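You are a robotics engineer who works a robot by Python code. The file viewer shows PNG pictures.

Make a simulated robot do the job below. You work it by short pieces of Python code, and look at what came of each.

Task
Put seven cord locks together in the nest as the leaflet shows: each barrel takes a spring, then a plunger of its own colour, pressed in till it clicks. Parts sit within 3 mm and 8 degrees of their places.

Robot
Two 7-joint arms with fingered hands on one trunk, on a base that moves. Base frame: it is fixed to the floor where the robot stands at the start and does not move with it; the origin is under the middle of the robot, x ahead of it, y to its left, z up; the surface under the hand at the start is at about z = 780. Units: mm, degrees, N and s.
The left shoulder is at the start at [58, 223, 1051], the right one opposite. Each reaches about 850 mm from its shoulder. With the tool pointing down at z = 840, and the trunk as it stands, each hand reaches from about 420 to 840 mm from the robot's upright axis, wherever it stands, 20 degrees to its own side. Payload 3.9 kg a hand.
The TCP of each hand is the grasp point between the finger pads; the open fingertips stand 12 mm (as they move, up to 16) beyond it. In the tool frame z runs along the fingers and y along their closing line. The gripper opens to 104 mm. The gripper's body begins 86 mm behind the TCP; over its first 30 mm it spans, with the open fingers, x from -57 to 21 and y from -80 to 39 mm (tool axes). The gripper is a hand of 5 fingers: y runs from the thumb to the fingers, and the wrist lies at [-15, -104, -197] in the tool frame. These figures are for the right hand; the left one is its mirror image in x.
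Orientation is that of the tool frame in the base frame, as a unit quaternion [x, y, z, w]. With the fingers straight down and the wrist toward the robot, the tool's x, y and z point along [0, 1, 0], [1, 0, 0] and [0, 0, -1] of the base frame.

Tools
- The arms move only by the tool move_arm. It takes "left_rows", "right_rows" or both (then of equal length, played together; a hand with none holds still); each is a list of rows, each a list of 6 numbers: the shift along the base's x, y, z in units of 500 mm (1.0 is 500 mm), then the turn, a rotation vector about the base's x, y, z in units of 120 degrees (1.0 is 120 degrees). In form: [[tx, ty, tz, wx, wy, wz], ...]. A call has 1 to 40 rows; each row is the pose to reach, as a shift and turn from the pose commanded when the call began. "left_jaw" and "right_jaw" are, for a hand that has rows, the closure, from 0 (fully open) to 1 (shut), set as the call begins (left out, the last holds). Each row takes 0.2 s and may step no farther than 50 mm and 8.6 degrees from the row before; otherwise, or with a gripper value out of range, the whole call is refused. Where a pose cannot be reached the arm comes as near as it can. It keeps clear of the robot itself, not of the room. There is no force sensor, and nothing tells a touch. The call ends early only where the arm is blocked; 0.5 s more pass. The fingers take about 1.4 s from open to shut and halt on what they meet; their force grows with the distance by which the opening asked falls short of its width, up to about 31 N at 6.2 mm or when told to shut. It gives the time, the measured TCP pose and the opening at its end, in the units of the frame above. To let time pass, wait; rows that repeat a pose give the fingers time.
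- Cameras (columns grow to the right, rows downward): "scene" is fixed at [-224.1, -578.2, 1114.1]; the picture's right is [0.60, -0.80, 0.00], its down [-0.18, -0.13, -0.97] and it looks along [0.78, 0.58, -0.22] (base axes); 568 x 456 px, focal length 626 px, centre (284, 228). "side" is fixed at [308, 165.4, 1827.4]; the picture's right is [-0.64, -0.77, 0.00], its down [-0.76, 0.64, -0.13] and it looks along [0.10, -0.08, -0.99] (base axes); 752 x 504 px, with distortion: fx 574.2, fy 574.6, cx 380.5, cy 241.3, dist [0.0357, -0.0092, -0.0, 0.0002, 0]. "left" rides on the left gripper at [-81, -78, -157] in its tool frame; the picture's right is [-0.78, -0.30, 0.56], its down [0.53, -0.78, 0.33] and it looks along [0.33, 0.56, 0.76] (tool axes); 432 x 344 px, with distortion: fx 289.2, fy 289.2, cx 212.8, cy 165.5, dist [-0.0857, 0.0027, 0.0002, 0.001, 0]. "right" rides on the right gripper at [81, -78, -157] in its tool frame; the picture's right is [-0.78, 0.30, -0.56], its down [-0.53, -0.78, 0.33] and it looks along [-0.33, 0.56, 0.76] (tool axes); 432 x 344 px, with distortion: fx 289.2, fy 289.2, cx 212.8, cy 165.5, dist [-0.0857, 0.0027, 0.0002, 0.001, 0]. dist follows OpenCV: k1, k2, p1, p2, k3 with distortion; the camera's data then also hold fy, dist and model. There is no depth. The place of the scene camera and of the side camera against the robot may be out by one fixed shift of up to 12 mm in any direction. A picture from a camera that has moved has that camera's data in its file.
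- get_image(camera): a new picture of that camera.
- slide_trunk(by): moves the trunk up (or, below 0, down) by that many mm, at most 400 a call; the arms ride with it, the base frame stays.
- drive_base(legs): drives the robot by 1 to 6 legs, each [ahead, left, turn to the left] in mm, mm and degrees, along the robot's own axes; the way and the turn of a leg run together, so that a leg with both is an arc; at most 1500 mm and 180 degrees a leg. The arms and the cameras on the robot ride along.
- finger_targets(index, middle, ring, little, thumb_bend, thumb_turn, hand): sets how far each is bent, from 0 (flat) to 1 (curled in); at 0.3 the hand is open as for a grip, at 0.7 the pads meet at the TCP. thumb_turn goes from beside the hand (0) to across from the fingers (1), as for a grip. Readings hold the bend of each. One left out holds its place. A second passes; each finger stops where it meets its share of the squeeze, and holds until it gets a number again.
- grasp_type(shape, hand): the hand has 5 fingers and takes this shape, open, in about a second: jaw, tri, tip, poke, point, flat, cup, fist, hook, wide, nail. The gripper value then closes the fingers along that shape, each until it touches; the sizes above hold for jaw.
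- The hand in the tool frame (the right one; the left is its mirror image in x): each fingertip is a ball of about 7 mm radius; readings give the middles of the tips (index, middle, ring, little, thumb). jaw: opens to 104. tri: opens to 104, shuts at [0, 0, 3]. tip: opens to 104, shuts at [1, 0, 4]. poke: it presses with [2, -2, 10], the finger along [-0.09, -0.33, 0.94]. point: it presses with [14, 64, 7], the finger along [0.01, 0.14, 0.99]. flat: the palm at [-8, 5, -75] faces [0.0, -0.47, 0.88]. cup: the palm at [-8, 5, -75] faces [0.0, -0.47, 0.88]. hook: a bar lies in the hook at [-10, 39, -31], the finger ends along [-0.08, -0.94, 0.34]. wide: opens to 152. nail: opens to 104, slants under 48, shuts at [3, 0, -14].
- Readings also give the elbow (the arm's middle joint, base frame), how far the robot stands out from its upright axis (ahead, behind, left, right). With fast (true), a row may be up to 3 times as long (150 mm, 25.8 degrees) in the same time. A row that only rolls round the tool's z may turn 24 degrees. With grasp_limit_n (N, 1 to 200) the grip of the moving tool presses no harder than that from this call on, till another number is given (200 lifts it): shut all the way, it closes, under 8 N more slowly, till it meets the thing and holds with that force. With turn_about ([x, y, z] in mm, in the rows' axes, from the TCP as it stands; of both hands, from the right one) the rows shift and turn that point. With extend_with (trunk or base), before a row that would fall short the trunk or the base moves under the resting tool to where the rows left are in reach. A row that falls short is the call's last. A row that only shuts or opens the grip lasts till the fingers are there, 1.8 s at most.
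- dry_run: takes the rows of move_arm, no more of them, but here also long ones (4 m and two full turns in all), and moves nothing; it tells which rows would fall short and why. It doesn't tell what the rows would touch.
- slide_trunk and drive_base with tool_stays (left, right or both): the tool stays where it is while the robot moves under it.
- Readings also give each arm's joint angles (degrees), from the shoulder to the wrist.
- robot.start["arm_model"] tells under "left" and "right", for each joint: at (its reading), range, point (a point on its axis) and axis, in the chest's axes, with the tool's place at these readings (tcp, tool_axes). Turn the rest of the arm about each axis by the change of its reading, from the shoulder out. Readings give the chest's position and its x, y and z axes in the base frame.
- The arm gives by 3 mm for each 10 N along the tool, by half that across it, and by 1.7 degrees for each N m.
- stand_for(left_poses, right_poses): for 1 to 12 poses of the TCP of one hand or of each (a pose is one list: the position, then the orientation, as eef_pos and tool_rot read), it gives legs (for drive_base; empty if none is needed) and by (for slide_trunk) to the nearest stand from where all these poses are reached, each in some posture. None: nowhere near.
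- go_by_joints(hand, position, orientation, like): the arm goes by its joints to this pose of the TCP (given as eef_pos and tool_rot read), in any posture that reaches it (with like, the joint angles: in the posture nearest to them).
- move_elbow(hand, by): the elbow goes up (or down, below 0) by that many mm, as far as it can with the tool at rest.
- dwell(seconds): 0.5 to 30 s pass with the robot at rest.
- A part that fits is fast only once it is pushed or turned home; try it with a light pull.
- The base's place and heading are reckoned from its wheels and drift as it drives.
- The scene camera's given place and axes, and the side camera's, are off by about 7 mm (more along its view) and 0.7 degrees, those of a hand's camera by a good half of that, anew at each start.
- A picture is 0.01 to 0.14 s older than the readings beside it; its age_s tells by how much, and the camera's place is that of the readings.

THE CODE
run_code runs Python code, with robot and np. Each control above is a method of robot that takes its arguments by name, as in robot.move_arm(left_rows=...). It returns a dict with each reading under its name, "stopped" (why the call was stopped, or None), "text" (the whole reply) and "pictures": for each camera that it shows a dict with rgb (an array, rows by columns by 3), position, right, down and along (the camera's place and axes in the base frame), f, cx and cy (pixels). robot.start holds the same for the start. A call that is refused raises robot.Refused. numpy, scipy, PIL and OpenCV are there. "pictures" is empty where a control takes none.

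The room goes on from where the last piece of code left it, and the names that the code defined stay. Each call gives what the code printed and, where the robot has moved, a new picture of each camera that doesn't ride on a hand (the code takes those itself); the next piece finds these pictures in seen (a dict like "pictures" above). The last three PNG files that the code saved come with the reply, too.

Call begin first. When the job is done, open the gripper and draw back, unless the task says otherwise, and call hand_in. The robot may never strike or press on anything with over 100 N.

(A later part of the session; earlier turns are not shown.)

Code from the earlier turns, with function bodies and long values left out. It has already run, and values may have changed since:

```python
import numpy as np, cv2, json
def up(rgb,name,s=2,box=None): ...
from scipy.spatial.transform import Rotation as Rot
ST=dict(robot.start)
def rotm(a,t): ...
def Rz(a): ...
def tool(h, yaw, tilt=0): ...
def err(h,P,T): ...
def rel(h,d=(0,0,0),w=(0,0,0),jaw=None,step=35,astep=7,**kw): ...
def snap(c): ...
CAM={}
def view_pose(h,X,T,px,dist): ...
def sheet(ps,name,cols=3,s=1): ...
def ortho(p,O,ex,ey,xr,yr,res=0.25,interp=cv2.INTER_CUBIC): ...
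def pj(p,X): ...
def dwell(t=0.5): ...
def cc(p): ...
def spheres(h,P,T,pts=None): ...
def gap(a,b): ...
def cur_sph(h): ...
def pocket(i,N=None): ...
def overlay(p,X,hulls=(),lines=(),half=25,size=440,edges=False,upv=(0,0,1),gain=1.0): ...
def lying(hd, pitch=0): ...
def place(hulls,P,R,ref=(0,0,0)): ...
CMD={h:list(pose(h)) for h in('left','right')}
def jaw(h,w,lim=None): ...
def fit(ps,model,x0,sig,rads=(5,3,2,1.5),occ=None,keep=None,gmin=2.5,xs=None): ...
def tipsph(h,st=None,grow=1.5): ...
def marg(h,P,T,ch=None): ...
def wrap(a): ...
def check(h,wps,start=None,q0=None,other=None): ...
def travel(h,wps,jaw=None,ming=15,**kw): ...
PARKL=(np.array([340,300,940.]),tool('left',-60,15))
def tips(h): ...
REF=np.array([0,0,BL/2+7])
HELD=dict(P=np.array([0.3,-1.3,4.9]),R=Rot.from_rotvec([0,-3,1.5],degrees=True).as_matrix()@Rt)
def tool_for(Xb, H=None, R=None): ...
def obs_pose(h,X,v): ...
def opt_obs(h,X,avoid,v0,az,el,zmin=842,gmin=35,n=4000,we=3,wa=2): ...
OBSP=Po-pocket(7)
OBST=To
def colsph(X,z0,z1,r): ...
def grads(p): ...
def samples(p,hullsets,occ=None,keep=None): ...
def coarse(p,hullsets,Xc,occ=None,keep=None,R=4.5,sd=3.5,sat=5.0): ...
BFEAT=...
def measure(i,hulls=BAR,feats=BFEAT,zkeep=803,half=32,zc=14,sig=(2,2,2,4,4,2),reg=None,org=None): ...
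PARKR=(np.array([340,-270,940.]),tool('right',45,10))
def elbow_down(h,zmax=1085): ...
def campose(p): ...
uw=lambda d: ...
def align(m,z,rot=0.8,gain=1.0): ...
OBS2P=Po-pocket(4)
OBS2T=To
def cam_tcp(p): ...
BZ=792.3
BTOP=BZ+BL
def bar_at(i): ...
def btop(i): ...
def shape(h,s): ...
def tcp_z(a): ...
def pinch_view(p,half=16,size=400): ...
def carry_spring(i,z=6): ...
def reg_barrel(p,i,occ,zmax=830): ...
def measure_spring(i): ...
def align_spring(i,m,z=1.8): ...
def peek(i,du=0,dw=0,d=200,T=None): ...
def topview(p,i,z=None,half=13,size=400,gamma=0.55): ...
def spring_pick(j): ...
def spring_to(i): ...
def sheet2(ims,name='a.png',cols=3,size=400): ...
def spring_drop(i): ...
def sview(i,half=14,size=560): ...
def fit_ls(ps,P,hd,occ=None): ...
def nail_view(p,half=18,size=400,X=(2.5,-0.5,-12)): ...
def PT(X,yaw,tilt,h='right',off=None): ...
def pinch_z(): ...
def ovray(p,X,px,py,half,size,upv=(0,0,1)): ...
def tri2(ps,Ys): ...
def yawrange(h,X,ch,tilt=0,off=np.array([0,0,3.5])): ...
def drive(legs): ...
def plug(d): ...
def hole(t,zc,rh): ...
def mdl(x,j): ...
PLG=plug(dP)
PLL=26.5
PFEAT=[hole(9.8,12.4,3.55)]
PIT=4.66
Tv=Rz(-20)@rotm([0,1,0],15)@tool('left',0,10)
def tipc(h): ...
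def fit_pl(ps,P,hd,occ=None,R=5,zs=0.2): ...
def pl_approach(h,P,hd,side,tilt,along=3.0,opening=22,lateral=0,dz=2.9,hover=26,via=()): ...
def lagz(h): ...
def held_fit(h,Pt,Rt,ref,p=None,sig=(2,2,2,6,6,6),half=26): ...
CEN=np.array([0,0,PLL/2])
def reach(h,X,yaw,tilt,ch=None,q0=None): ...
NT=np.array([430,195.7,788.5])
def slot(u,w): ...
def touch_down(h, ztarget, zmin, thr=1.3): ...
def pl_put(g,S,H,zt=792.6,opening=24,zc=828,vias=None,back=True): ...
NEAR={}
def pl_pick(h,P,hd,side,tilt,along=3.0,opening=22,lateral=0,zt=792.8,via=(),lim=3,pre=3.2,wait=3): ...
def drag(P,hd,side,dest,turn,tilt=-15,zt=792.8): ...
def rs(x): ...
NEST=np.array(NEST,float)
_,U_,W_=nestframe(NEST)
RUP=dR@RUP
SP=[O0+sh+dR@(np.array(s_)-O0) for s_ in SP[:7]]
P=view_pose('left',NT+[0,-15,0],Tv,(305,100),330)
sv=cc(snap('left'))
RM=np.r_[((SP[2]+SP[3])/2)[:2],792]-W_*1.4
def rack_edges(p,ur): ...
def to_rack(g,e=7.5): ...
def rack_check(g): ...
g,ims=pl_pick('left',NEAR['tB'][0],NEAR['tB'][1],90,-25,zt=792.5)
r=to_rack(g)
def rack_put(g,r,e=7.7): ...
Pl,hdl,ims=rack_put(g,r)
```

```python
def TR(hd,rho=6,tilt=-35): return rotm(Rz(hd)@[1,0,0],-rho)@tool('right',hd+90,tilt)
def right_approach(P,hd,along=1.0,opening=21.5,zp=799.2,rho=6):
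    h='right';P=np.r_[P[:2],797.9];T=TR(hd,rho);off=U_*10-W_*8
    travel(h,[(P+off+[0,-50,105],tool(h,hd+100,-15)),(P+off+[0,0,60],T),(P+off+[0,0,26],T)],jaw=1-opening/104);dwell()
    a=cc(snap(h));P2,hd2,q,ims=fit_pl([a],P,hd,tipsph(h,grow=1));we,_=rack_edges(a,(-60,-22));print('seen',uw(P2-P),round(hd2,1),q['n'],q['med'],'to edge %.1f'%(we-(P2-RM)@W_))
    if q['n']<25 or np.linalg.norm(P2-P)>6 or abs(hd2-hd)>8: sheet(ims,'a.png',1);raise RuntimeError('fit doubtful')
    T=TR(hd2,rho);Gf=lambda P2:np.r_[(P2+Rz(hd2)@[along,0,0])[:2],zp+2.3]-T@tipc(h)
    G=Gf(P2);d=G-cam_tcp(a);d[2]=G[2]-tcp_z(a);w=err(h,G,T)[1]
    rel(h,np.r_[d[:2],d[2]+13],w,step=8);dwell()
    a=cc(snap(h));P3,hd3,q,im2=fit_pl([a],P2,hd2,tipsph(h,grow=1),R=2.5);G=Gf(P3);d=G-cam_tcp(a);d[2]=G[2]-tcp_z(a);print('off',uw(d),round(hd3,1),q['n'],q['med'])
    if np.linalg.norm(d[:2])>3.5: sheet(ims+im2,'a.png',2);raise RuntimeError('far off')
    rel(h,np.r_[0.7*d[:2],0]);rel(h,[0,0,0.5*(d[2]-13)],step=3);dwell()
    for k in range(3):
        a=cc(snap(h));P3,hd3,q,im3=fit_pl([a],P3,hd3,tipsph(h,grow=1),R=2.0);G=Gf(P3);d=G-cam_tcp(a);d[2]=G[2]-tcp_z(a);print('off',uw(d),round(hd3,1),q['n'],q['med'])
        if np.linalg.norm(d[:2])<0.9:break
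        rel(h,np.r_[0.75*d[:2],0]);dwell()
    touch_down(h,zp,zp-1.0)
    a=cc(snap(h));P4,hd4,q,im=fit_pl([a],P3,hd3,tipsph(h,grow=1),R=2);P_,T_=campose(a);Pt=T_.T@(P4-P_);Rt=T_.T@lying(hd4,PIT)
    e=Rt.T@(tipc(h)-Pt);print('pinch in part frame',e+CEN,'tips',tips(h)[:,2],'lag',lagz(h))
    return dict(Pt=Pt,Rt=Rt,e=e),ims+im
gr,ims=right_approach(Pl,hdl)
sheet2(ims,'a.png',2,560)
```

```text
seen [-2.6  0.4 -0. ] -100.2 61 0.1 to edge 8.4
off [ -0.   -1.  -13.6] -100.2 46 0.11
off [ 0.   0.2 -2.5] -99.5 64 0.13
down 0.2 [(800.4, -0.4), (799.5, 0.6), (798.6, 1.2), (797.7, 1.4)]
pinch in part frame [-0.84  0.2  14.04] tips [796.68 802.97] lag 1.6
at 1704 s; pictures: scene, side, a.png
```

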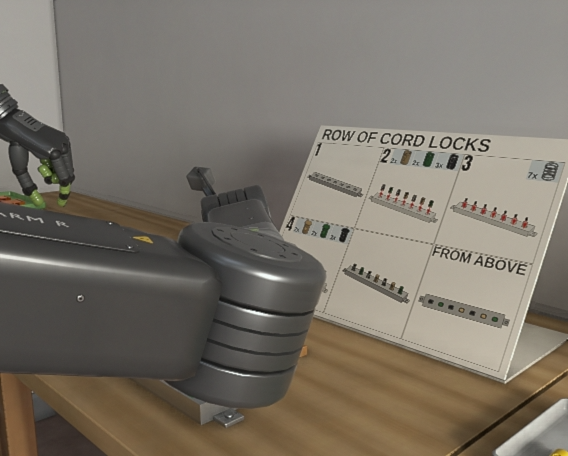

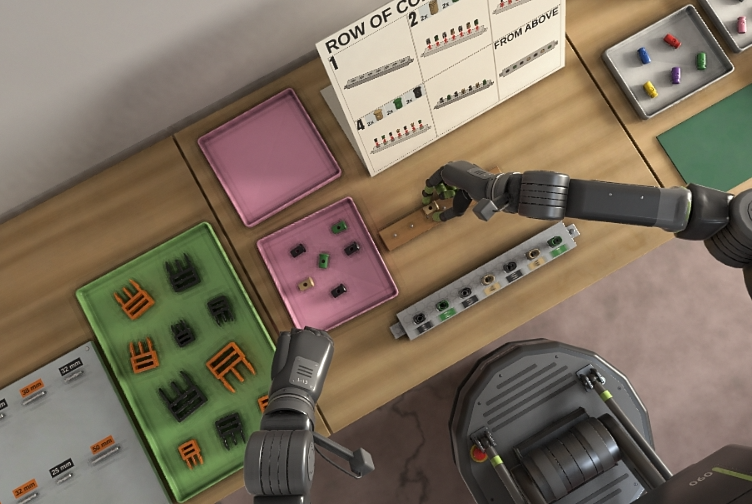

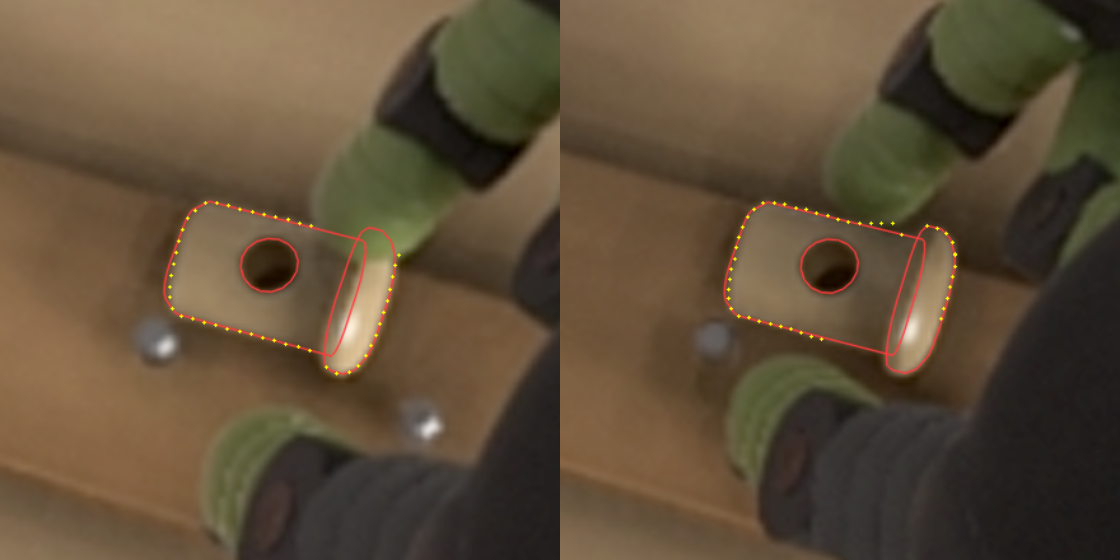

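```python
def right_close(gr,lim=4):
    global HELD,REF
    h='right';jaw(h,0,lim);dwell(2);Pt=gr['Pt'].copy();Rt=gr['Rt'];o0=held_fit(h,Pt,Rt,CEN)
    rel(h,[0,0,9],step=1.5);out=[]
    for t in(0.5,4):
        dwell(t);o=held_fit(h,Pt,Rt,CEN);ft=ST[h+'_fingertips'];sep=ft[0][1]-ft[4][1];print('held',o[0]-Pt,o[2],o[3]['n'],o[3]['med'],'sep',round(sep,1));out.append(o[4])
    if sep<23.5 or o[3]['n']<20: sheet2(out,'a.png',2);raise RuntimeError('hold doubtful')
    REF=CEN.copy();HELD=dict(P=o[0],R=o[1]);return [o0[4]]+out
ims=right_close(gr)
Pi,Ti=tool_for(btop(4)+[0,0,8]);print(Pi,Ti,np.degrees(np.arctan2(Ti[1,1],Ti[0,1])),np.degrees(np.arccos(-Ti[2,2])))
sheet2(ims,'a.png',3,500)
```

```text
held [ 0.19 -0.02  1.54] [ 2.47 -0.86 -3.94] 33 0.14 sep 26.0
held [ 0.6  -0.42  1.25] [ 3.29  3.97 -2.7 ] 26 0.17 sep 25.2
[231.63  -6.76 847.22] [[-0.55  0.27  0.79]
 [ 0.21  0.96 -0.18]
 [-0.81  0.07 -0.59]] 74.41304261262735 53.94245821532862
at 1713 s; pictures: scene, side, a.png
```

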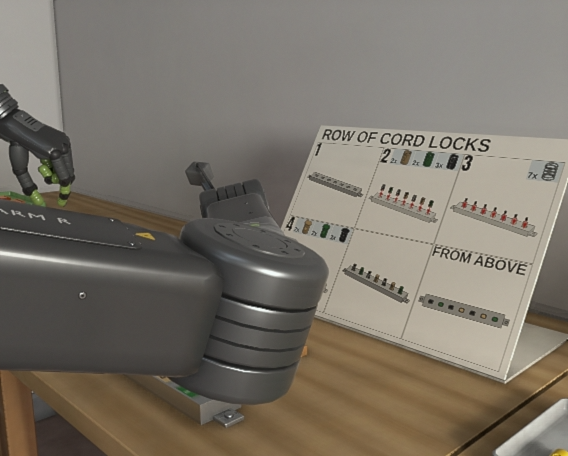

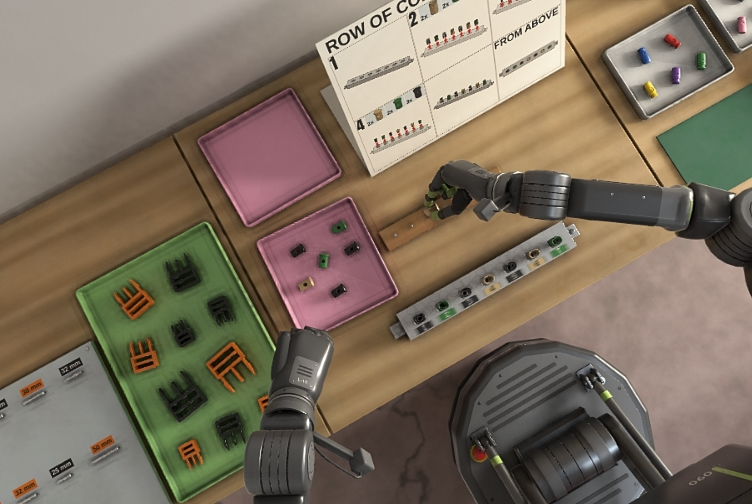

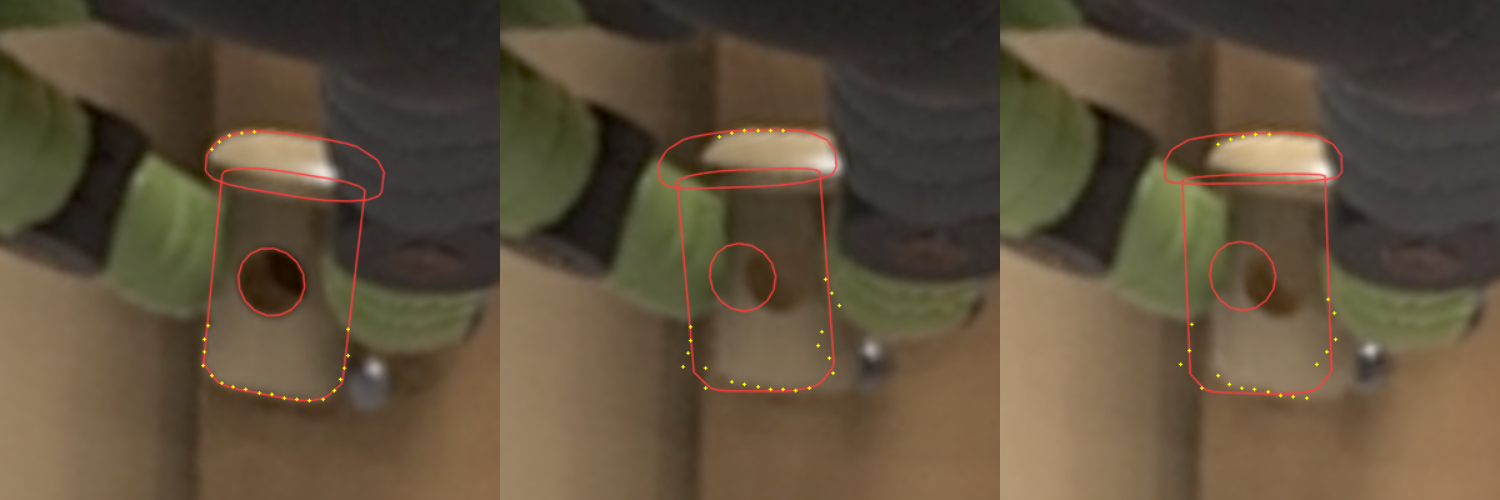

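```python
def held_fit2(h,Pt,Rt,p=None,sig=(1.5,1.5,1.5,5,5,5)):
    p=cc(snap(h)) if p is None else p;P_,T_=campose(p)
    fing=tipsph(h,p['st'],grow=1.0);fing[:,:3]+=P_-np.array(p['st'][h+'_eef_pos']);gx,gy=grads(p);best=None
    X=P_+T_@Pt;n=X-p['position'];n/=np.linalg.norm(n);ey=T_[:,1];ey=ey-n*(ey@n);ey/=np.linalg.norm(ey);ex=np.cross(ey,n)
    u0=pj(p,X)[0];J=np.c_[pj(p,X+ey)[0]-u0,pj(p,X+ex)[0]-u0];A,B=np.meshgrid(np.arange(-4,4.01,0.3),np.arange(-2.4,2.41,0.3));D=np.c_[A.ravel(),B.ravel()]
    for a in(-9,-6,-3,0,3,6,9):
        R=Rt@rotm([0,1,0],a);sets=[place(PLG,X,T_@R,CEN)]+[place([f],X,T_@R,CEN) for f in PFEAT]
        Q,N=samples(p,sets,fing);pts=(Q[None]+(D@J.T)[:,None]).astype(np.float32)
        gg=np.linalg.norm(cv2.remap(gx,pts[...,0],pts[...,1],cv2.INTER_LINEAR)*N[None,:,:1]+cv2.remap(gy,pts[...,0],pts[...,1],cv2.INTER_LINEAR)*N[None,:,1:],axis=2)
        sc=np.tanh(gg/6).mean(1)*np.exp(-0.08*(D**2).sum(1)/16-0.03*(a/9)**2)
        if best is None or sc.max()>best[0]:best=(sc.max(),D[sc.argmax()],R)
    dv=T_.T@(ey*best[1][0]+ex*best[1][1]);nt=T_.T@n;up_=best[2][:,1];dv=dv-nt*(dv@up_)/(nt@up_)
    return held_fit(h,Pt+dv,best[2],CEN,p=p,sig=sig)
o=held_fit2('right',gr['Pt'],gr['Rt']);print(o[0],o[0]-gr['Pt'],Rot.from_matrix(gr['Rt'].T@o[1]).as_rotvec(degrees=True),o[3]['n'],o[3]['med'],ST['right_fingertips'])
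HELD=dict(P=o[0],R=o[1])
Pi,Ti=tool_for(btop(4)+[0,0,8]);print(Pi,Ti,np.degrees(np.arctan2(Ti[1,1],Ti[0,1])),np.degrees(np.arccos(-Ti[2,2])),o[1].T@(tipc('right')-o[0])+CEN)
sheet2([o[4]],'a.png',1,560)
```

```text
[ 1.66 -3.54  6.28] [ 0.13 -3.9   2.19] [ 0.12 -3.75  1.52] 39 0.17 [[0.3, 9.2, 5.6], [-9.3, -2.9, -53.0], [-25.7, -5.6, -60.5], [-37.0, -6.5, -66.8], [0.5, -16.0, 4.3]]
[232.25  -2.44 847.37] [[-0.62  0.31  0.72]
 [ 0.15  0.95 -0.28]
 [-0.77 -0.07 -0.64]] 71.94986653994553 50.54092449780397 [ 3.39  1.28 15.31]
at 1713 s; pictures: a.png
```

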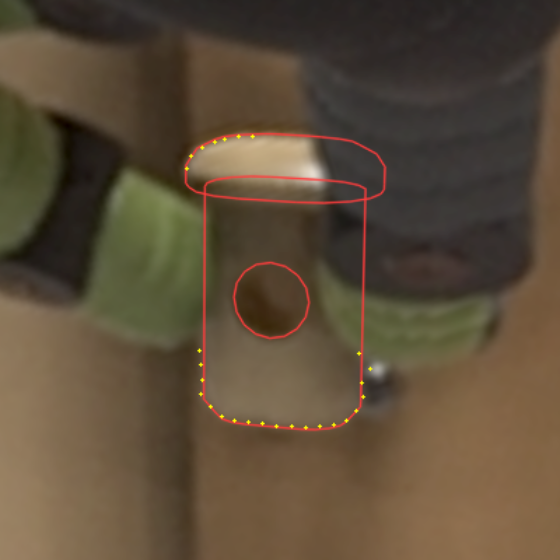

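```python
def carry_pl(i,z=9):
    Pi,Ti=tool_for(btop(i)+[0,0,z]);P_,T_=CMD['right'];up_=P_.copy();up_[2]=838
    a=Pi+W_*75;a[2]=848;b=Pi+W_*35;b[2]=Pi[2]+12;m1=(up_+a)/2;m1[2]=846
    wps=[(up_,T_),(m1,tool('right',15,-12)),(a,tool('right',45,15)),(b,tool('right',65,38)),(Pi+[0,0,12],Ti),(Pi,Ti)]
    print(travel('right',wps,step=20,astep=6),ST['right_elbow']);ft=ST['right_fingertips'];sep=ft[0][1]-ft[4][1];print('sep',round(sep,1))
    if sep<22: raise RuntimeError('lost')
    Po=pocket(i)+OBSP+[0,0,15];print(travel('left',[(Po+[0,100,50],OBST),(Po,OBST)]),ST['left_elbow'])
    dwell()
def mpl(i):
    global HELD
    o=held_fit2('right',HELD['P'],HELD['R'],sig=(1,1,1,3,3,3));print('in hand',o[0]-HELD['P'],Rot.from_matrix(HELD['R'].T@o[1]).as_rotvec(degrees=True),o[3]['n'],o[3]['med'])
    return measure(i,PLG,PFEAT,zkeep=822.5,half=26,zc=28,reg=reg_barrel,org=btop(i))
carry_pl(4);m=mpl(4)
sheet2(m['ims'],'a.png',2,700)
```

```text
{'hand': 211, 'leaf': 85, 'low': 126, 'marg': 21, 'ikerr': 0, 'cam': 367} [61.1, -346.4, 1060.9]
sep 25.2
{'hand': 39, 'leaf': 167, 'low': 78, 'marg': 36, 'ikerr': 0, 'cam': 999} [85.2, 444.0, 959.5]
in hand [-0.45  0.1   0.47] [0.25 1.96 1.27] 41 0.16
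right shift [ 1.21 -1.17  0.04 -0.74] (178, 35) 0.21 | left shift [0.   0.   1.32 1.87] (0, 63) 0.49 | 
 bottom u -1.3 w -0.4 z 10.6; turn needed about u -2.0 w -0.1 z 0.2; dz 0.4 43 0.15
at 1722 s; pictures: scene, side, a.png
```

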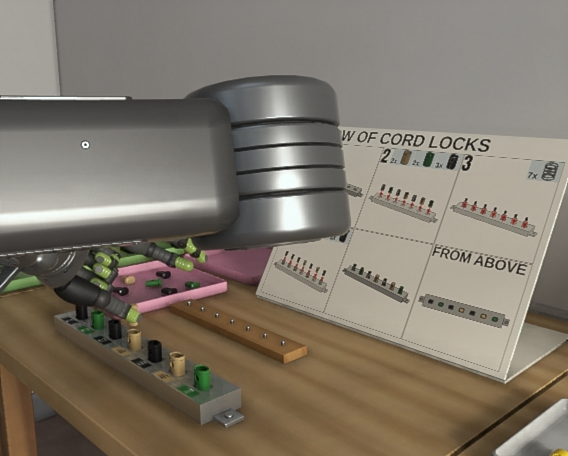

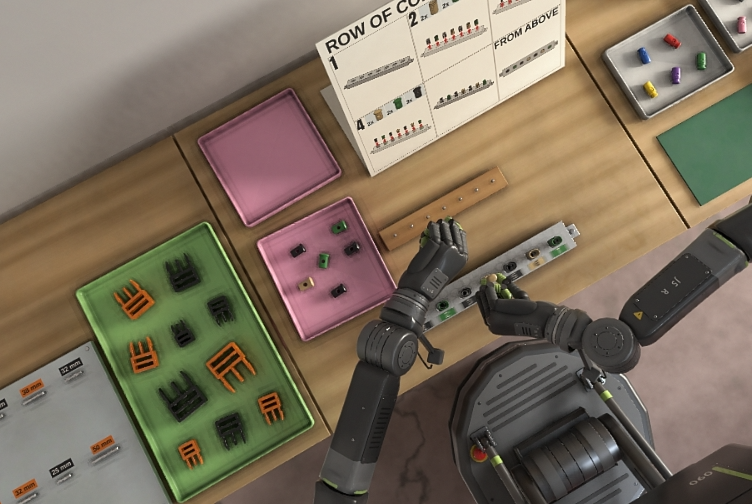

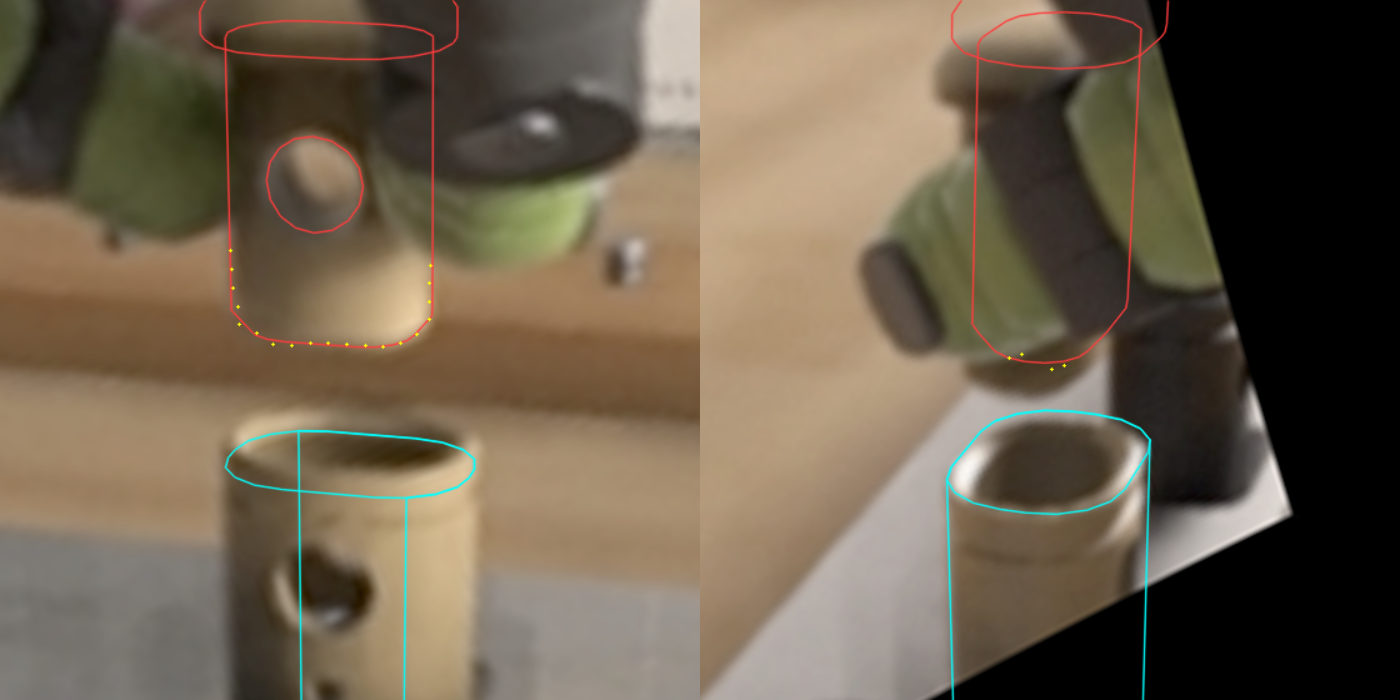

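```python
i=4;X=btop(i)+[0,0,3]
Sr=cur_sph('right');Sr2=Sr.copy();Sr2[:,2]-=18
obst=np.array([np.r_[btop(j)[:2],824,-8] for j in range(1,8)]+[np.r_[(btop(1)-U_*46.16*k)[:2],824,-8] for k in(1,2,3)])
res=[]
for az,el in((66,11),(72,16)):
    v,b=opt_obs('left',X,np.vstack([Sr,Sr2,obst]),[-90,55,-8,350,90,140],az,el,zmin=818,gmin=30,n=5000,we=4,wa=3)
    P,T=obs_pose('left',X,v);S=spheres('left',P,T);print(v.round(),np.round(b),uw(P-btop(i)),uw(P+T@CAM['left'][0]-btop(i)),marg('left',P,T),(S[:,2]-S[:,3]).round(),[marg('left',P+pocket(j)-pocket(i),T) for j in(1,7)]);res.append((P,T))
print(uw(OBS2P+[0,0,-19.1]),uw(OBS2P+OBS2T@CAM['left'][0]+[0,0,-19.1]))
```

```text
[-149.   41.  -35.  310.  109.  125.] [135.  63.  11.] [74.9 66.9 20.1] [-117.    35.7   27. ] 29 [843. 820. 858. 872. 881. 861. 819. 827. 871. 889. 864. 842. 822. 856.] [17, 18]
[-130.   42.  -29.  348.   53.  124.] [135.  72.  19.] [ 52.8 109.7  25.6] [-116.8   15.9   42.5] 43 [847. 827. 860. 874. 886. 871. 830. 839. 877. 897. 881. 866. 837. 873.] [36, 28]
[-20.6 121.4  48.7] [-157.1  -17.1   56.4]
at 1722 s; pictures: none, as the robot has not moved
```

```python
OB3P=res[0][0]-btop(4);OB3T=res[0][1]
P0=CMD['left'][0]+W_*30+[0,0,25]
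print(check('left',[(P0,CMD['left'][1]),(btop(4)+OB3P+W_*35+[0,0,35],OB3T),(btop(4)+OB3P,OB3T)]))
print(travel('left',[(P0,CMD['left'][1]),(btop(4)+OB3P+W_*35+[0,0,35],OB3T),(btop(4)+OB3P,OB3T)],step=20),ST['left_elbow']);dwell()
a=cc(snap('right'));b=cc(snap('left'))
P_,T_=campose(a);Hs=place(PLG,P_+T_@HELD['P'],T_@HELD['R'],CEN)
sheet2([overlay(p,btop(4)+[0,0,8],Hs+[bar_at(4)],[bar_at(4)[60:80]],half=28,size=700,gain=1.4) for p in(a,b)],'a.png',2,700);up(b['rgb'],'b.png',2)
```

```text
{'hand': 31, 'leaf': 116, 'low': 30, 'marg': 28, 'ikerr': 0, 'cam': 915}
{'hand': 31, 'leaf': 116, 'low': 30, 'marg': 28, 'ikerr': 0, 'cam': 915} [133.6, 288.8, 908.9]
at 1726 s; pictures: scene, side, a.png, b.png
```

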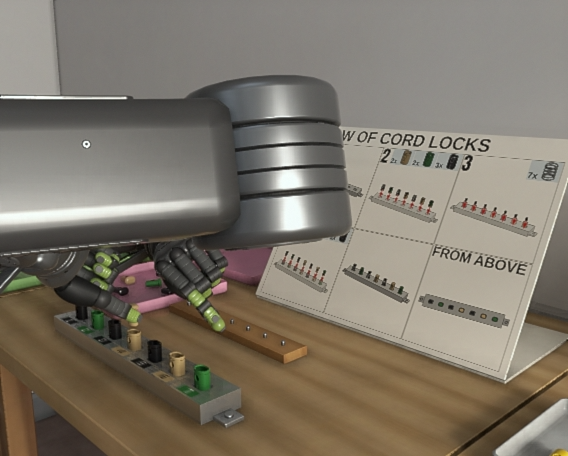

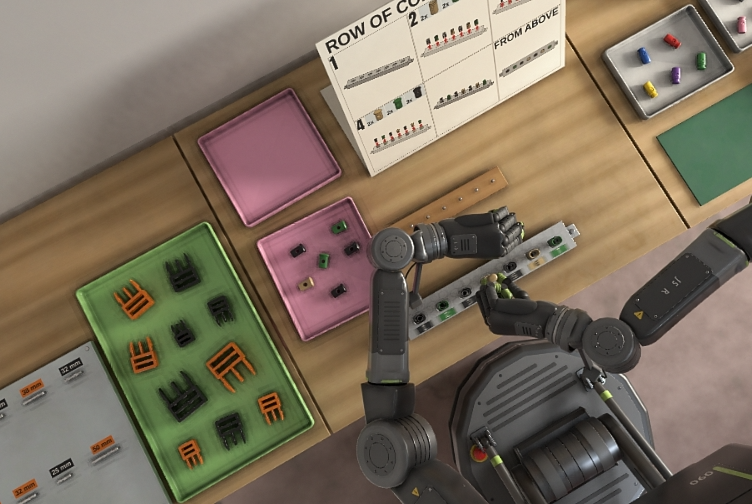

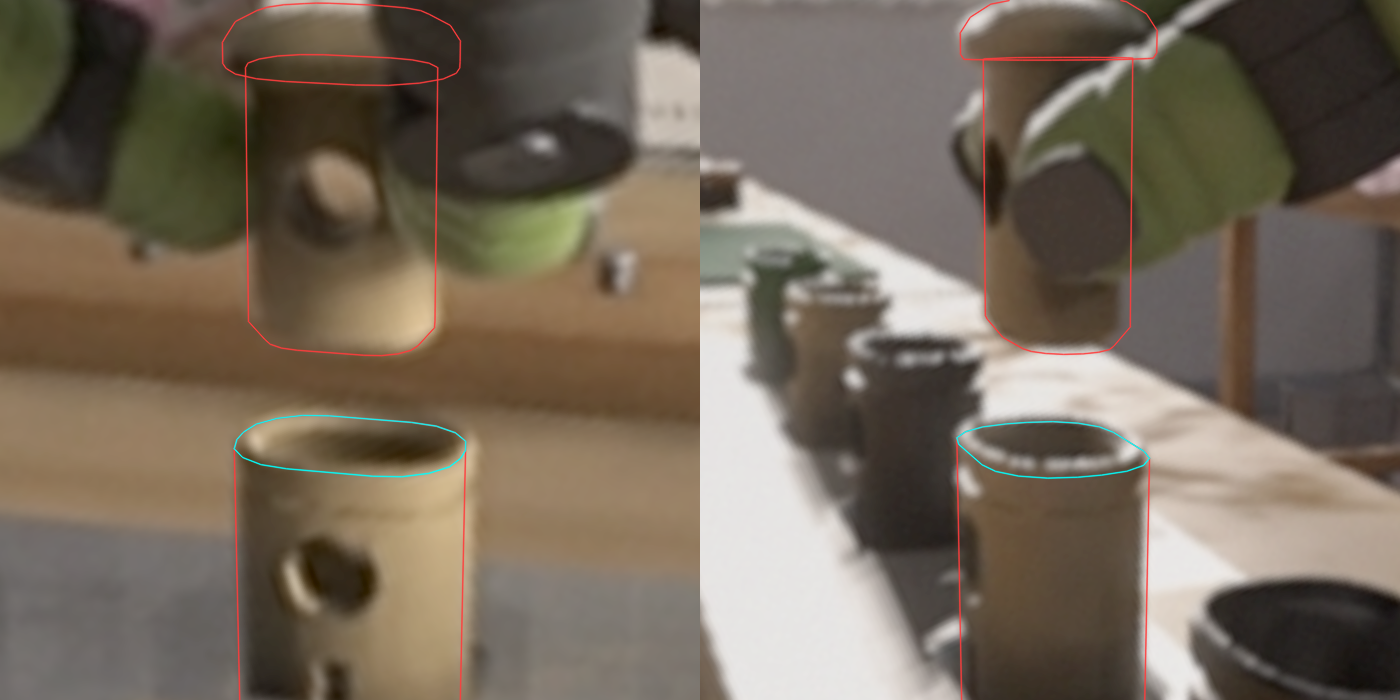

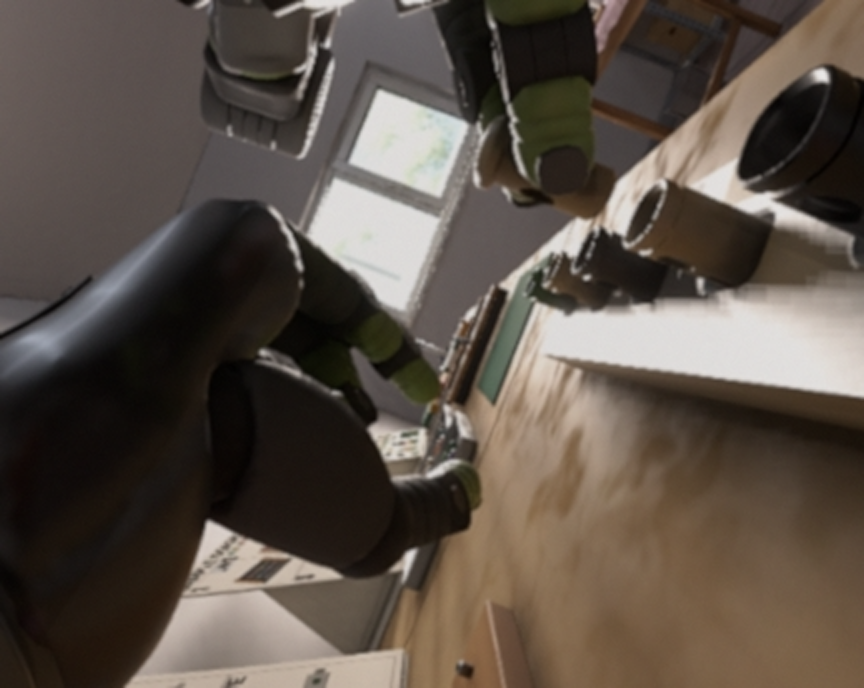

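```python
DONE=set()
def reg_b2(p,i,occ,R=3.0):
    H=bar_at(i);n=btop(i)-p['position'];n/=np.linalg.norm(n);e1=np.cross(n,[0,0,1]);e1/=np.linalg.norm(e1);e2=np.cross(e1,n);B=np.c_[e1,e2]
    near=[j for j in range(1,8) if np.linalg.norm(pocket(j)-p['position'])<np.linalg.norm(pocket(i)-p['position'])-20]
    o2=np.vstack([occ]+[colsph(pocket(j),806,826 if j in DONE else 814,10) for j in near]);kp=lambda X,k:X[:,2]>805
    Xb=pocket(i).copy();Xb[2]=BZ;hl=place([BFEAT[1]*[1,1,1]],Xb,RUP)[0]
    if (hl.mean(0)-Xb)@(p['position']-Xb)*1<0 or (hl.mean(0)-Xb)[:2]@(p['position']-Xb)[:2]<0: hl=place([BFEAT[1]*[1,-1,1]],Xb,RUP)[0]
    sets=[[H],[H[60:80]]]+([[hl]] if p['cam']=='right' else []);r=dict(p);grads(r)
    d=coarse(r,sets,btop(i),o2,kp,R=R,sd=2.0);pp=[dict(r) for s_ in sets]
    y,q=fit(pp,lambda y,k:[sets[k][0]+B@y],np.zeros(2),[2,2],rads=(1.5,1.2),occ=o2,keep=kp,gmin=1.5,xs=B.T@d)
    r['position']=r['position']-B@y;return r,y,q,[s_[0] for s_ in sets]
def mpl(i,half=24,zc=9,upd_=True):
    global HELD
    raw=[cc(snap(c)) for c in('right','left')];o=held_fit2('right',HELD['P'],HELD['R'],p=raw[0],sig=(1,1,1,3,3,3)) if upd_ else (HELD['P'],HELD['R'])
    P_,T_=campose(raw[0]);Pp=P_+T_@o[0];Rp=T_@o[1]
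    fing=tipsph('right',raw[0]['st'],grow=1.8);fing[:,:3]+=P_-np.array(raw[0]['st']['right_eef_pos']);bot=Pp-Rp@CEN
    occ=np.vstack([fing,colsph(bot,bot[2]+5.5,Pp[2]+5,7.5)]);ps=[];L=[]
    for p0 in raw:
        p,y,q,its=reg_b2(p0,i,occ);ps.append(p);L.append(its);print(p['cam'],y,q['n'],q['med'],end=' | ')
    sh=ps[0]['position']-raw[0]['position'];Pp=Pp+sh;fing=fing+np.r_[sh,0];kp=lambda X,k:X[:,2]>BTOP+2.2
    d=coarse(ps[1],[place(PLG,Pp,Rp,CEN)],Pp,fing,kp,R=3,sd=2)
    n0=Pp-ps[0]['position'];n0/=np.linalg.norm(n0);n1=Pp-ps[1]['position'];e=np.cross(n1,[0,0,1]);e/=np.linalg.norm(e);Pp=Pp+n0*(d@e)/(n0@e)
    sets=[(0,PLG),(1,PLG),(0,PFEAT)];pp=[dict(ps[k]) for k,_ in sets]
    model=lambda x,k:place(sets[k][1],x[:3]+(x[6]*np.array([0,0,1.]) if sets[k][0]==1 else 0),Rot.from_rotvec(x[3:6],degrees=True).as_matrix()@Rp,CEN)
    x,q=fit(pp,model,np.r_[Pp,0,0,0,0],[1,1,1,3,3,2,1.0],rads=(2,1.5,1.2),occ=fing,keep=kp,gmin=1.5,xs=np.r_[Pp,0,0,0,d[2]])
    R=Rot.from_rotvec(x[3:6],degrees=True).as_matrix()@Rp;bot=x[:3]-R@CEN;d=bot-btop(i);w=Rot.from_matrix(RUP@R.T).as_rotvec(degrees=True)
    print('\n bottom u %.1f w %.1f z %.1f; turn needed about u %.1f w %.1f z %.1f; dz %.1f'%(d@U_,d@W_,d[2],w@U_,w@W_,w[2],x[6]),q['n'],q['med'],'hand',o[0]-HELD['P'])
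    ims=[overlay(pp[k],btop(i)+[0,0,zc],model(x,k)+(model(x,2) if k==0 else [])+L[k][:1],L[k][1:],half=half,size=600,gain=1.4,edges=True) for k in(0,1)]
    return dict(bot=bot,R=R,w=w,d=d,ims=ims,ps=ps,P=P_+sh,T=T_)
m=mpl(4);sheet2(m['ims'],'a.png',2,700)
```

```text
right [0.59 0.5 ] 80 0.23 | left [-0.34  0.41] 104 0.24 | 
 bottom u -1.0 w -0.3 z 8.7; turn needed about u -0.1 w -1.2 z -0.1; dz 0.1 72 0.22 hand [-0.39  0.05  0.35]
at 1726 s; pictures: a.png
```

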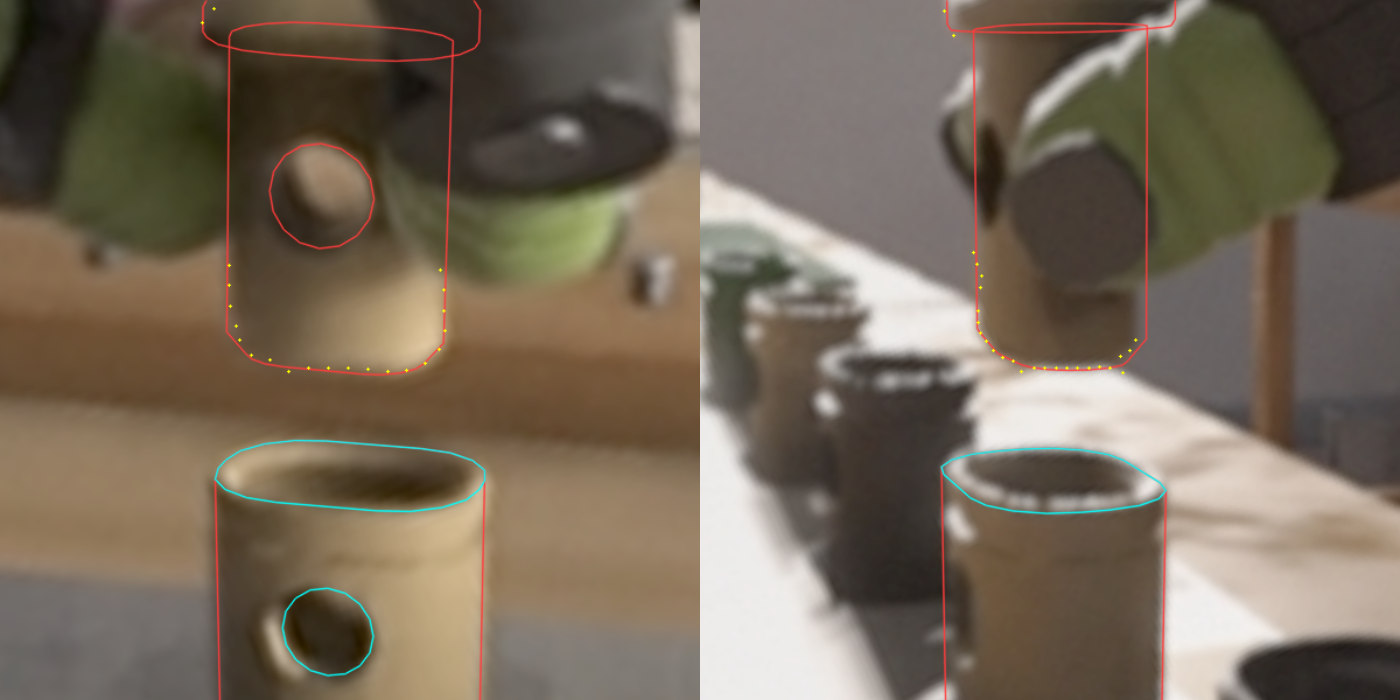

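```python
def align_pl(i,m,z=2.5):
    for k in range(4):
        m['w'][2]*=0.6
        align(m,z,rot=0.8 if np.abs(m['w']).max()>1.5 else 0,gain=1 if k==0 else 0.8);m=mpl(i)
        if abs(m['d']@U_)<0.65 and abs(m['d']@W_)<0.6 and np.abs(m['w'][:2]).max()<2.5:break
    return m
m=align_pl(4,m);sheet2(m['ims'],'a.png',2,700)
```

```text
right [1.38 1.12] 70 0.28 | left [-0.3   0.47] 93 0.27 | 
 bottom u 0.1 w 0.7 z 3.3; turn needed about u -1.8 w -3.1 z 0.8; dz 0.2 74 0.23 hand [-0.19 -0.14  0.76]
right [ 0.9  -0.14] 59 0.28 | left [-0.3   0.59] 76 0.24 | 
 bottom u -0.6 w -0.8 z 2.3; turn needed about u 1.2 w 0.6 z 2.1; dz 0.1 64 0.21 hand [-0.42 -0.04  0.7 ]
right [0.46 0.4 ] 63 0.26 | left [-0.31  0.57] 81 0.22 | 
 bottom u 0.4 w 0.1 z 1.8; turn needed about u 0.5 w 0.5 z 1.4; dz 0.3 47 0.16 hand [-0.43 -0.1   0.59]
at 1730 s; pictures: scene, side, a.png
```

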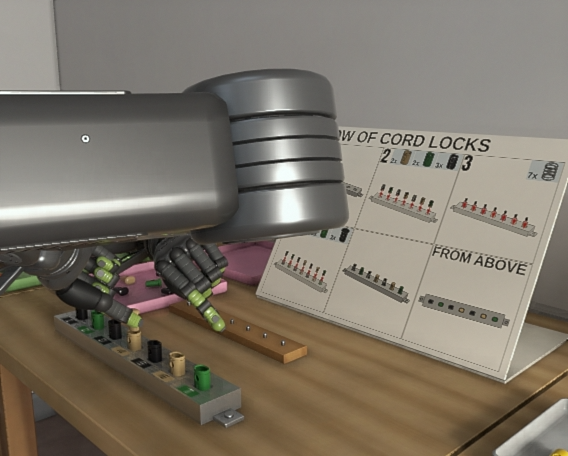

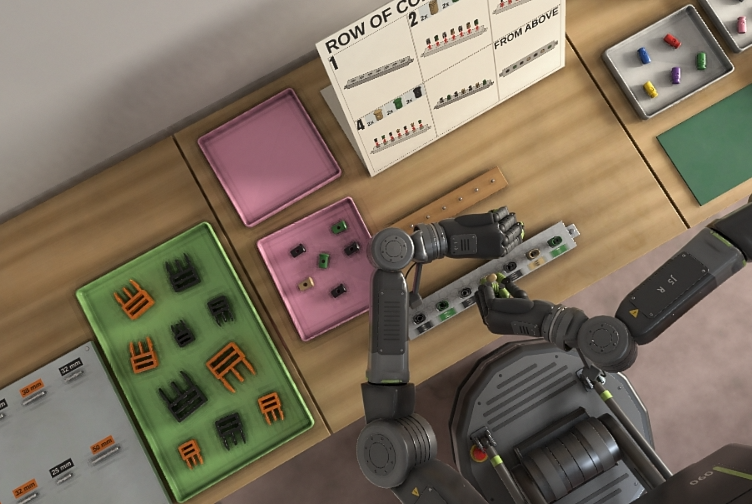

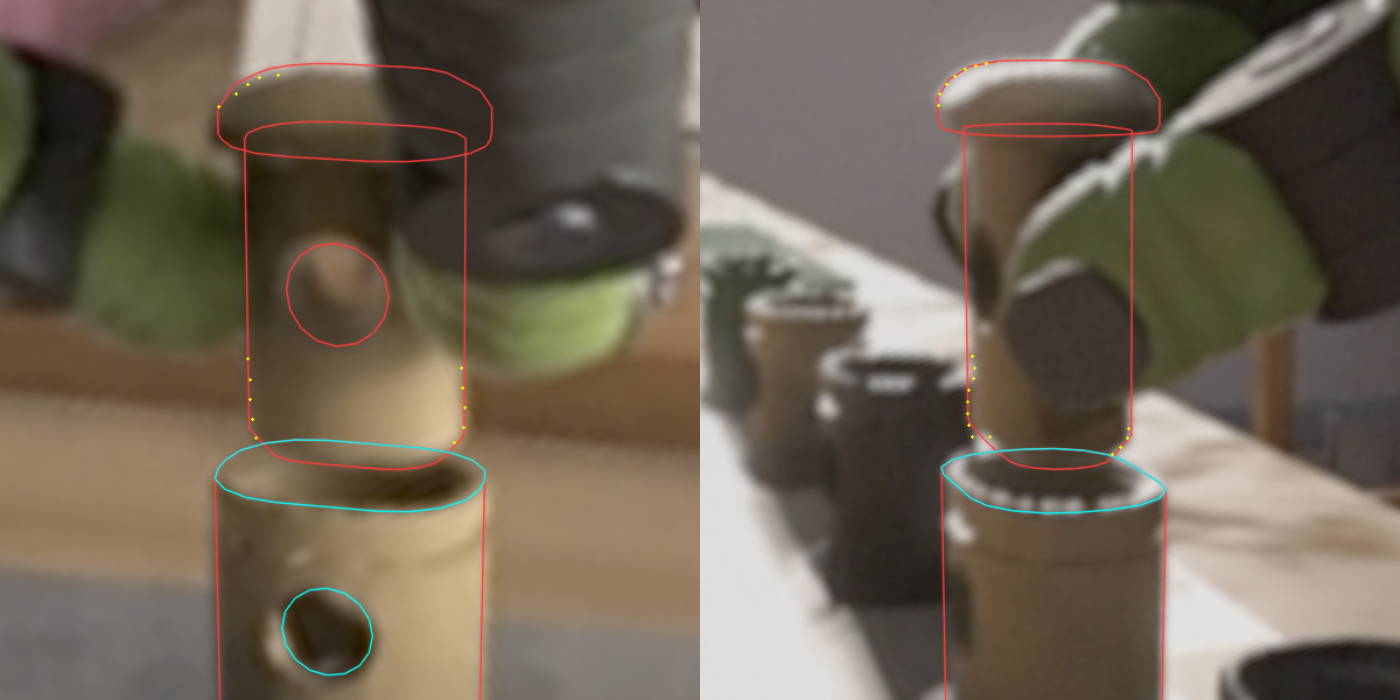

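```python
def pview(i,half=24,zc=9,size=600):
    return [overlay(cc(snap(c)),btop(i)+[0,0,zc],half=half,size=size,gain=1.4) for c in('right','left')]
rel('right',[0,0,-5.3],step=1.3);dwell();v=pview(4);o=held_fit('right',HELD['P'],HELD['R'],CEN);print(lagz('right'),o[0]-HELD['P'],o[2])
rel('right',[0,0,-3.5],step=1.2);dwell();v+=pview(4);print(lagz('right'),ST['right_fingertips'][0],ST['right_fingertips'][4])
sheet2(v,'a.png',4,400)
```

```text
0.3 [ 0.56 -0.41 -0.1 ] [-0.36  5.78 -1.46]
-0.7 [0.3, 9.2, 5.6] [0.5, -16.0, 4.3]
at 1733 s; pictures: scene, side, a.png
```

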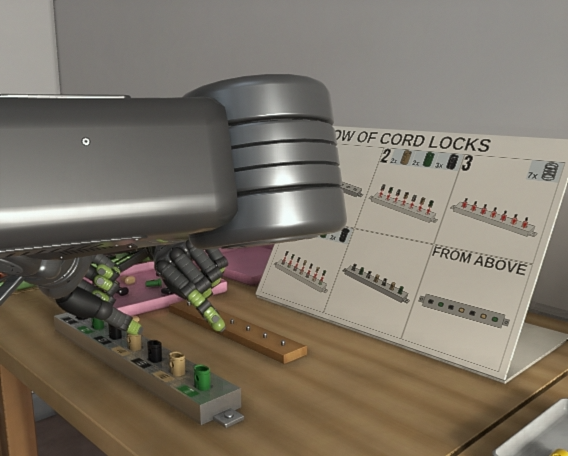

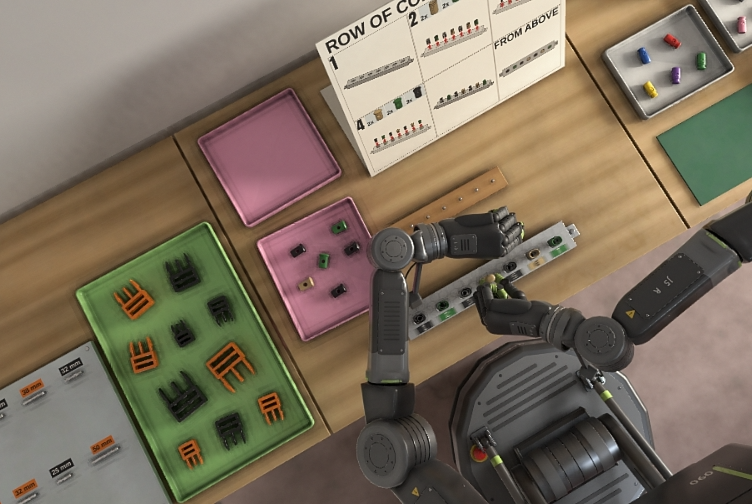

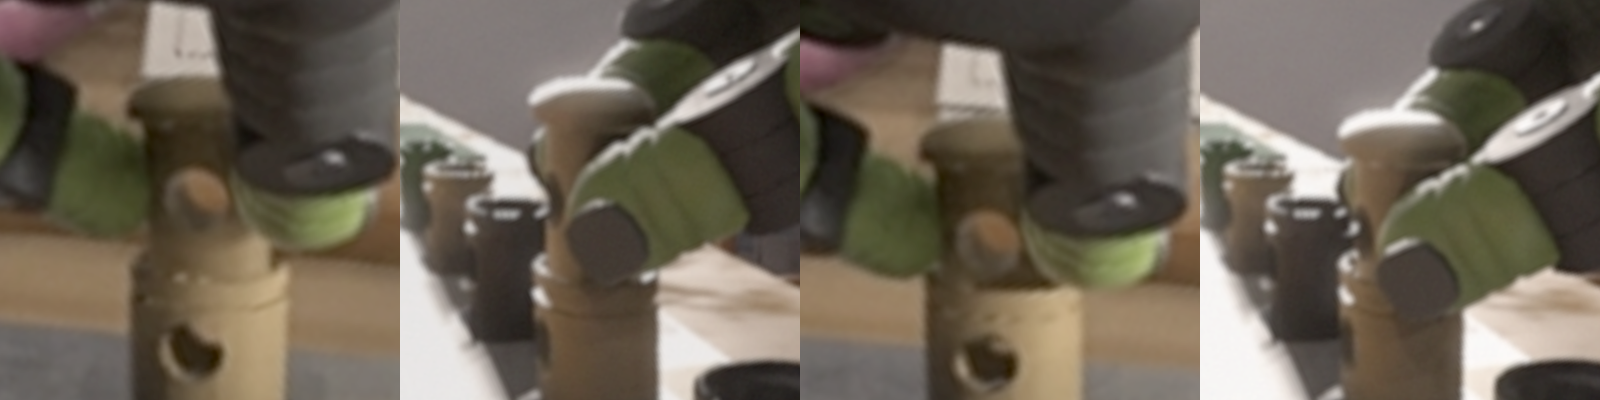

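```python
def head_h(i,ps=None,occ=None,z0=11,R=6):
    ps=[cc(snap(c)) for c in('right','left')] if ps is None else ps;out=[];ims=[]
    fing=tipsph('right',grow=1.8) if occ is None else occ
    for p0 in ps:
        p,y,q,its=reg_b2(p0,i,np.vstack([fing,np.r_[btop(i)+[0,0,9.5],8.0]]));gx,gy=grads(p);best=None
        Hh=lambda z:place(PLG[1:],btop(i)+[0,0,z-PLL],RUP)
        for z in np.arange(max(4,z0-R),z0+R,0.25):
            Q,N=samples(p,[Hh(z)],fing);Q=Q.astype(np.float32)[None]
            gg=np.linalg.norm(cv2.remap(gx,Q[...,0],Q[...,1],cv2.INTER_LINEAR)*N[None,:,:1]+cv2.remap(gy,Q[...,0],Q[...,1],cv2.INTER_LINEAR)*N[None,:,1:],axis=2);sc=np.tanh(gg/6).mean()
            if best is None or sc>best[0]:best=(sc,z)
        out.append(round(float(best[1]),1));ims.append(overlay(p,btop(i)+[0,0,2],Hh(best[1]),its[1:],half=22,size=500,gain=1.4))
    return out,ims
jaw('right',17,3);dwell(1);jaw('right',25,8);dwell(0.5);v=pview(4)
rel('right',[0,0,26],step=4);dwell()
hh,ims=head_h(4,z0=13);print(hh);DONE.add(4)
sheet2(v+ims,'a.png',4,400)
```

```text
[10.5, 11.0]
at 1739 s; pictures: scene, side, a.png
```

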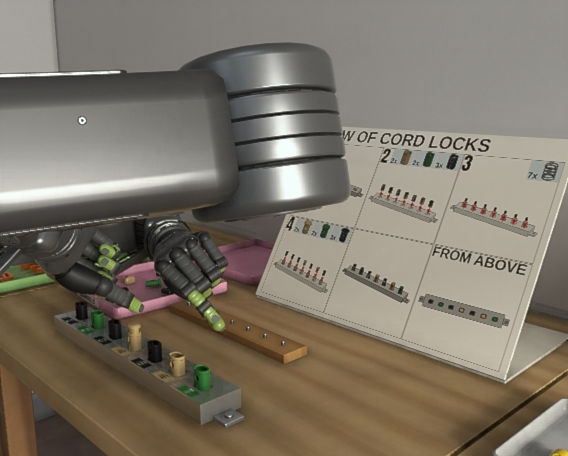

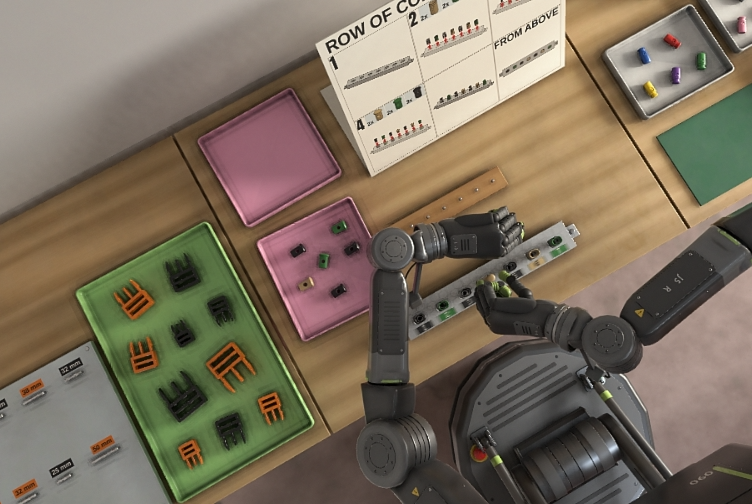

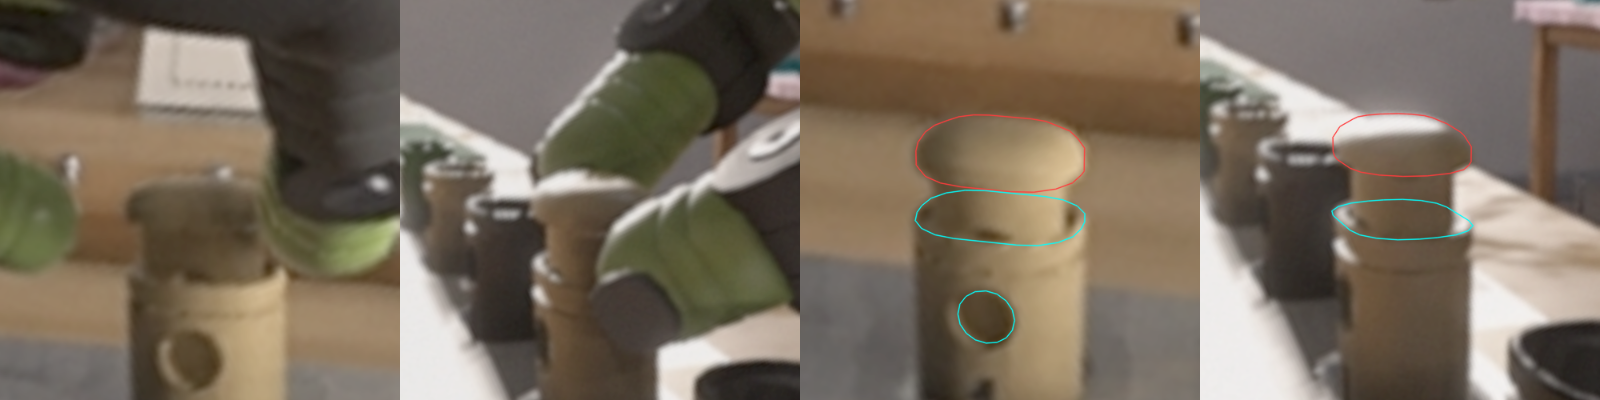

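```python
FD=np.array([-0.09,-0.33,0.94]);FD/=np.linalg.norm(FD);PKT=np.array([2,-2,10.])
def TPoke(yaw):
    T=tool('right',yaw,0);f=T@FD;ax=np.cross(f,[0,0,-1]);return rotm(ax/np.linalg.norm(ax),np.degrees(np.arcsin(np.linalg.norm(ax))))@T
for yaw in(20,40,60,80):
    T=TPoke(yaw);print(yaw,[(marg('right',btop(j)+[0,0,5]-T@PKT,T)) for j in(1,4,7)],gap(spheres('right',btop(4)+[0,0,0]-T@PKT,T),cur_sph('left')).round(),uw(T@CAM['right'][0]),uw(T@[-15,-104,-197]))
```

```text
20 [27, 22, 14] -12.0 [   4.1 -144.7  129. ] [ 109.  -125.   149.5]
40 [33, 28, 24] -24.0 [  53.3 -134.6  129. ] [145.2 -80.2 149.5]
60 [34, 39, 37] -36.0 [  96.1 -108.2  129. ] [163.9 -25.7 149.5]
80 [29, 49, 47] -43.0 [127.4 -68.8 129. ] [162.8  31.9 149.5]
at 1739 s; pictures: none, as the robot has not moved
```

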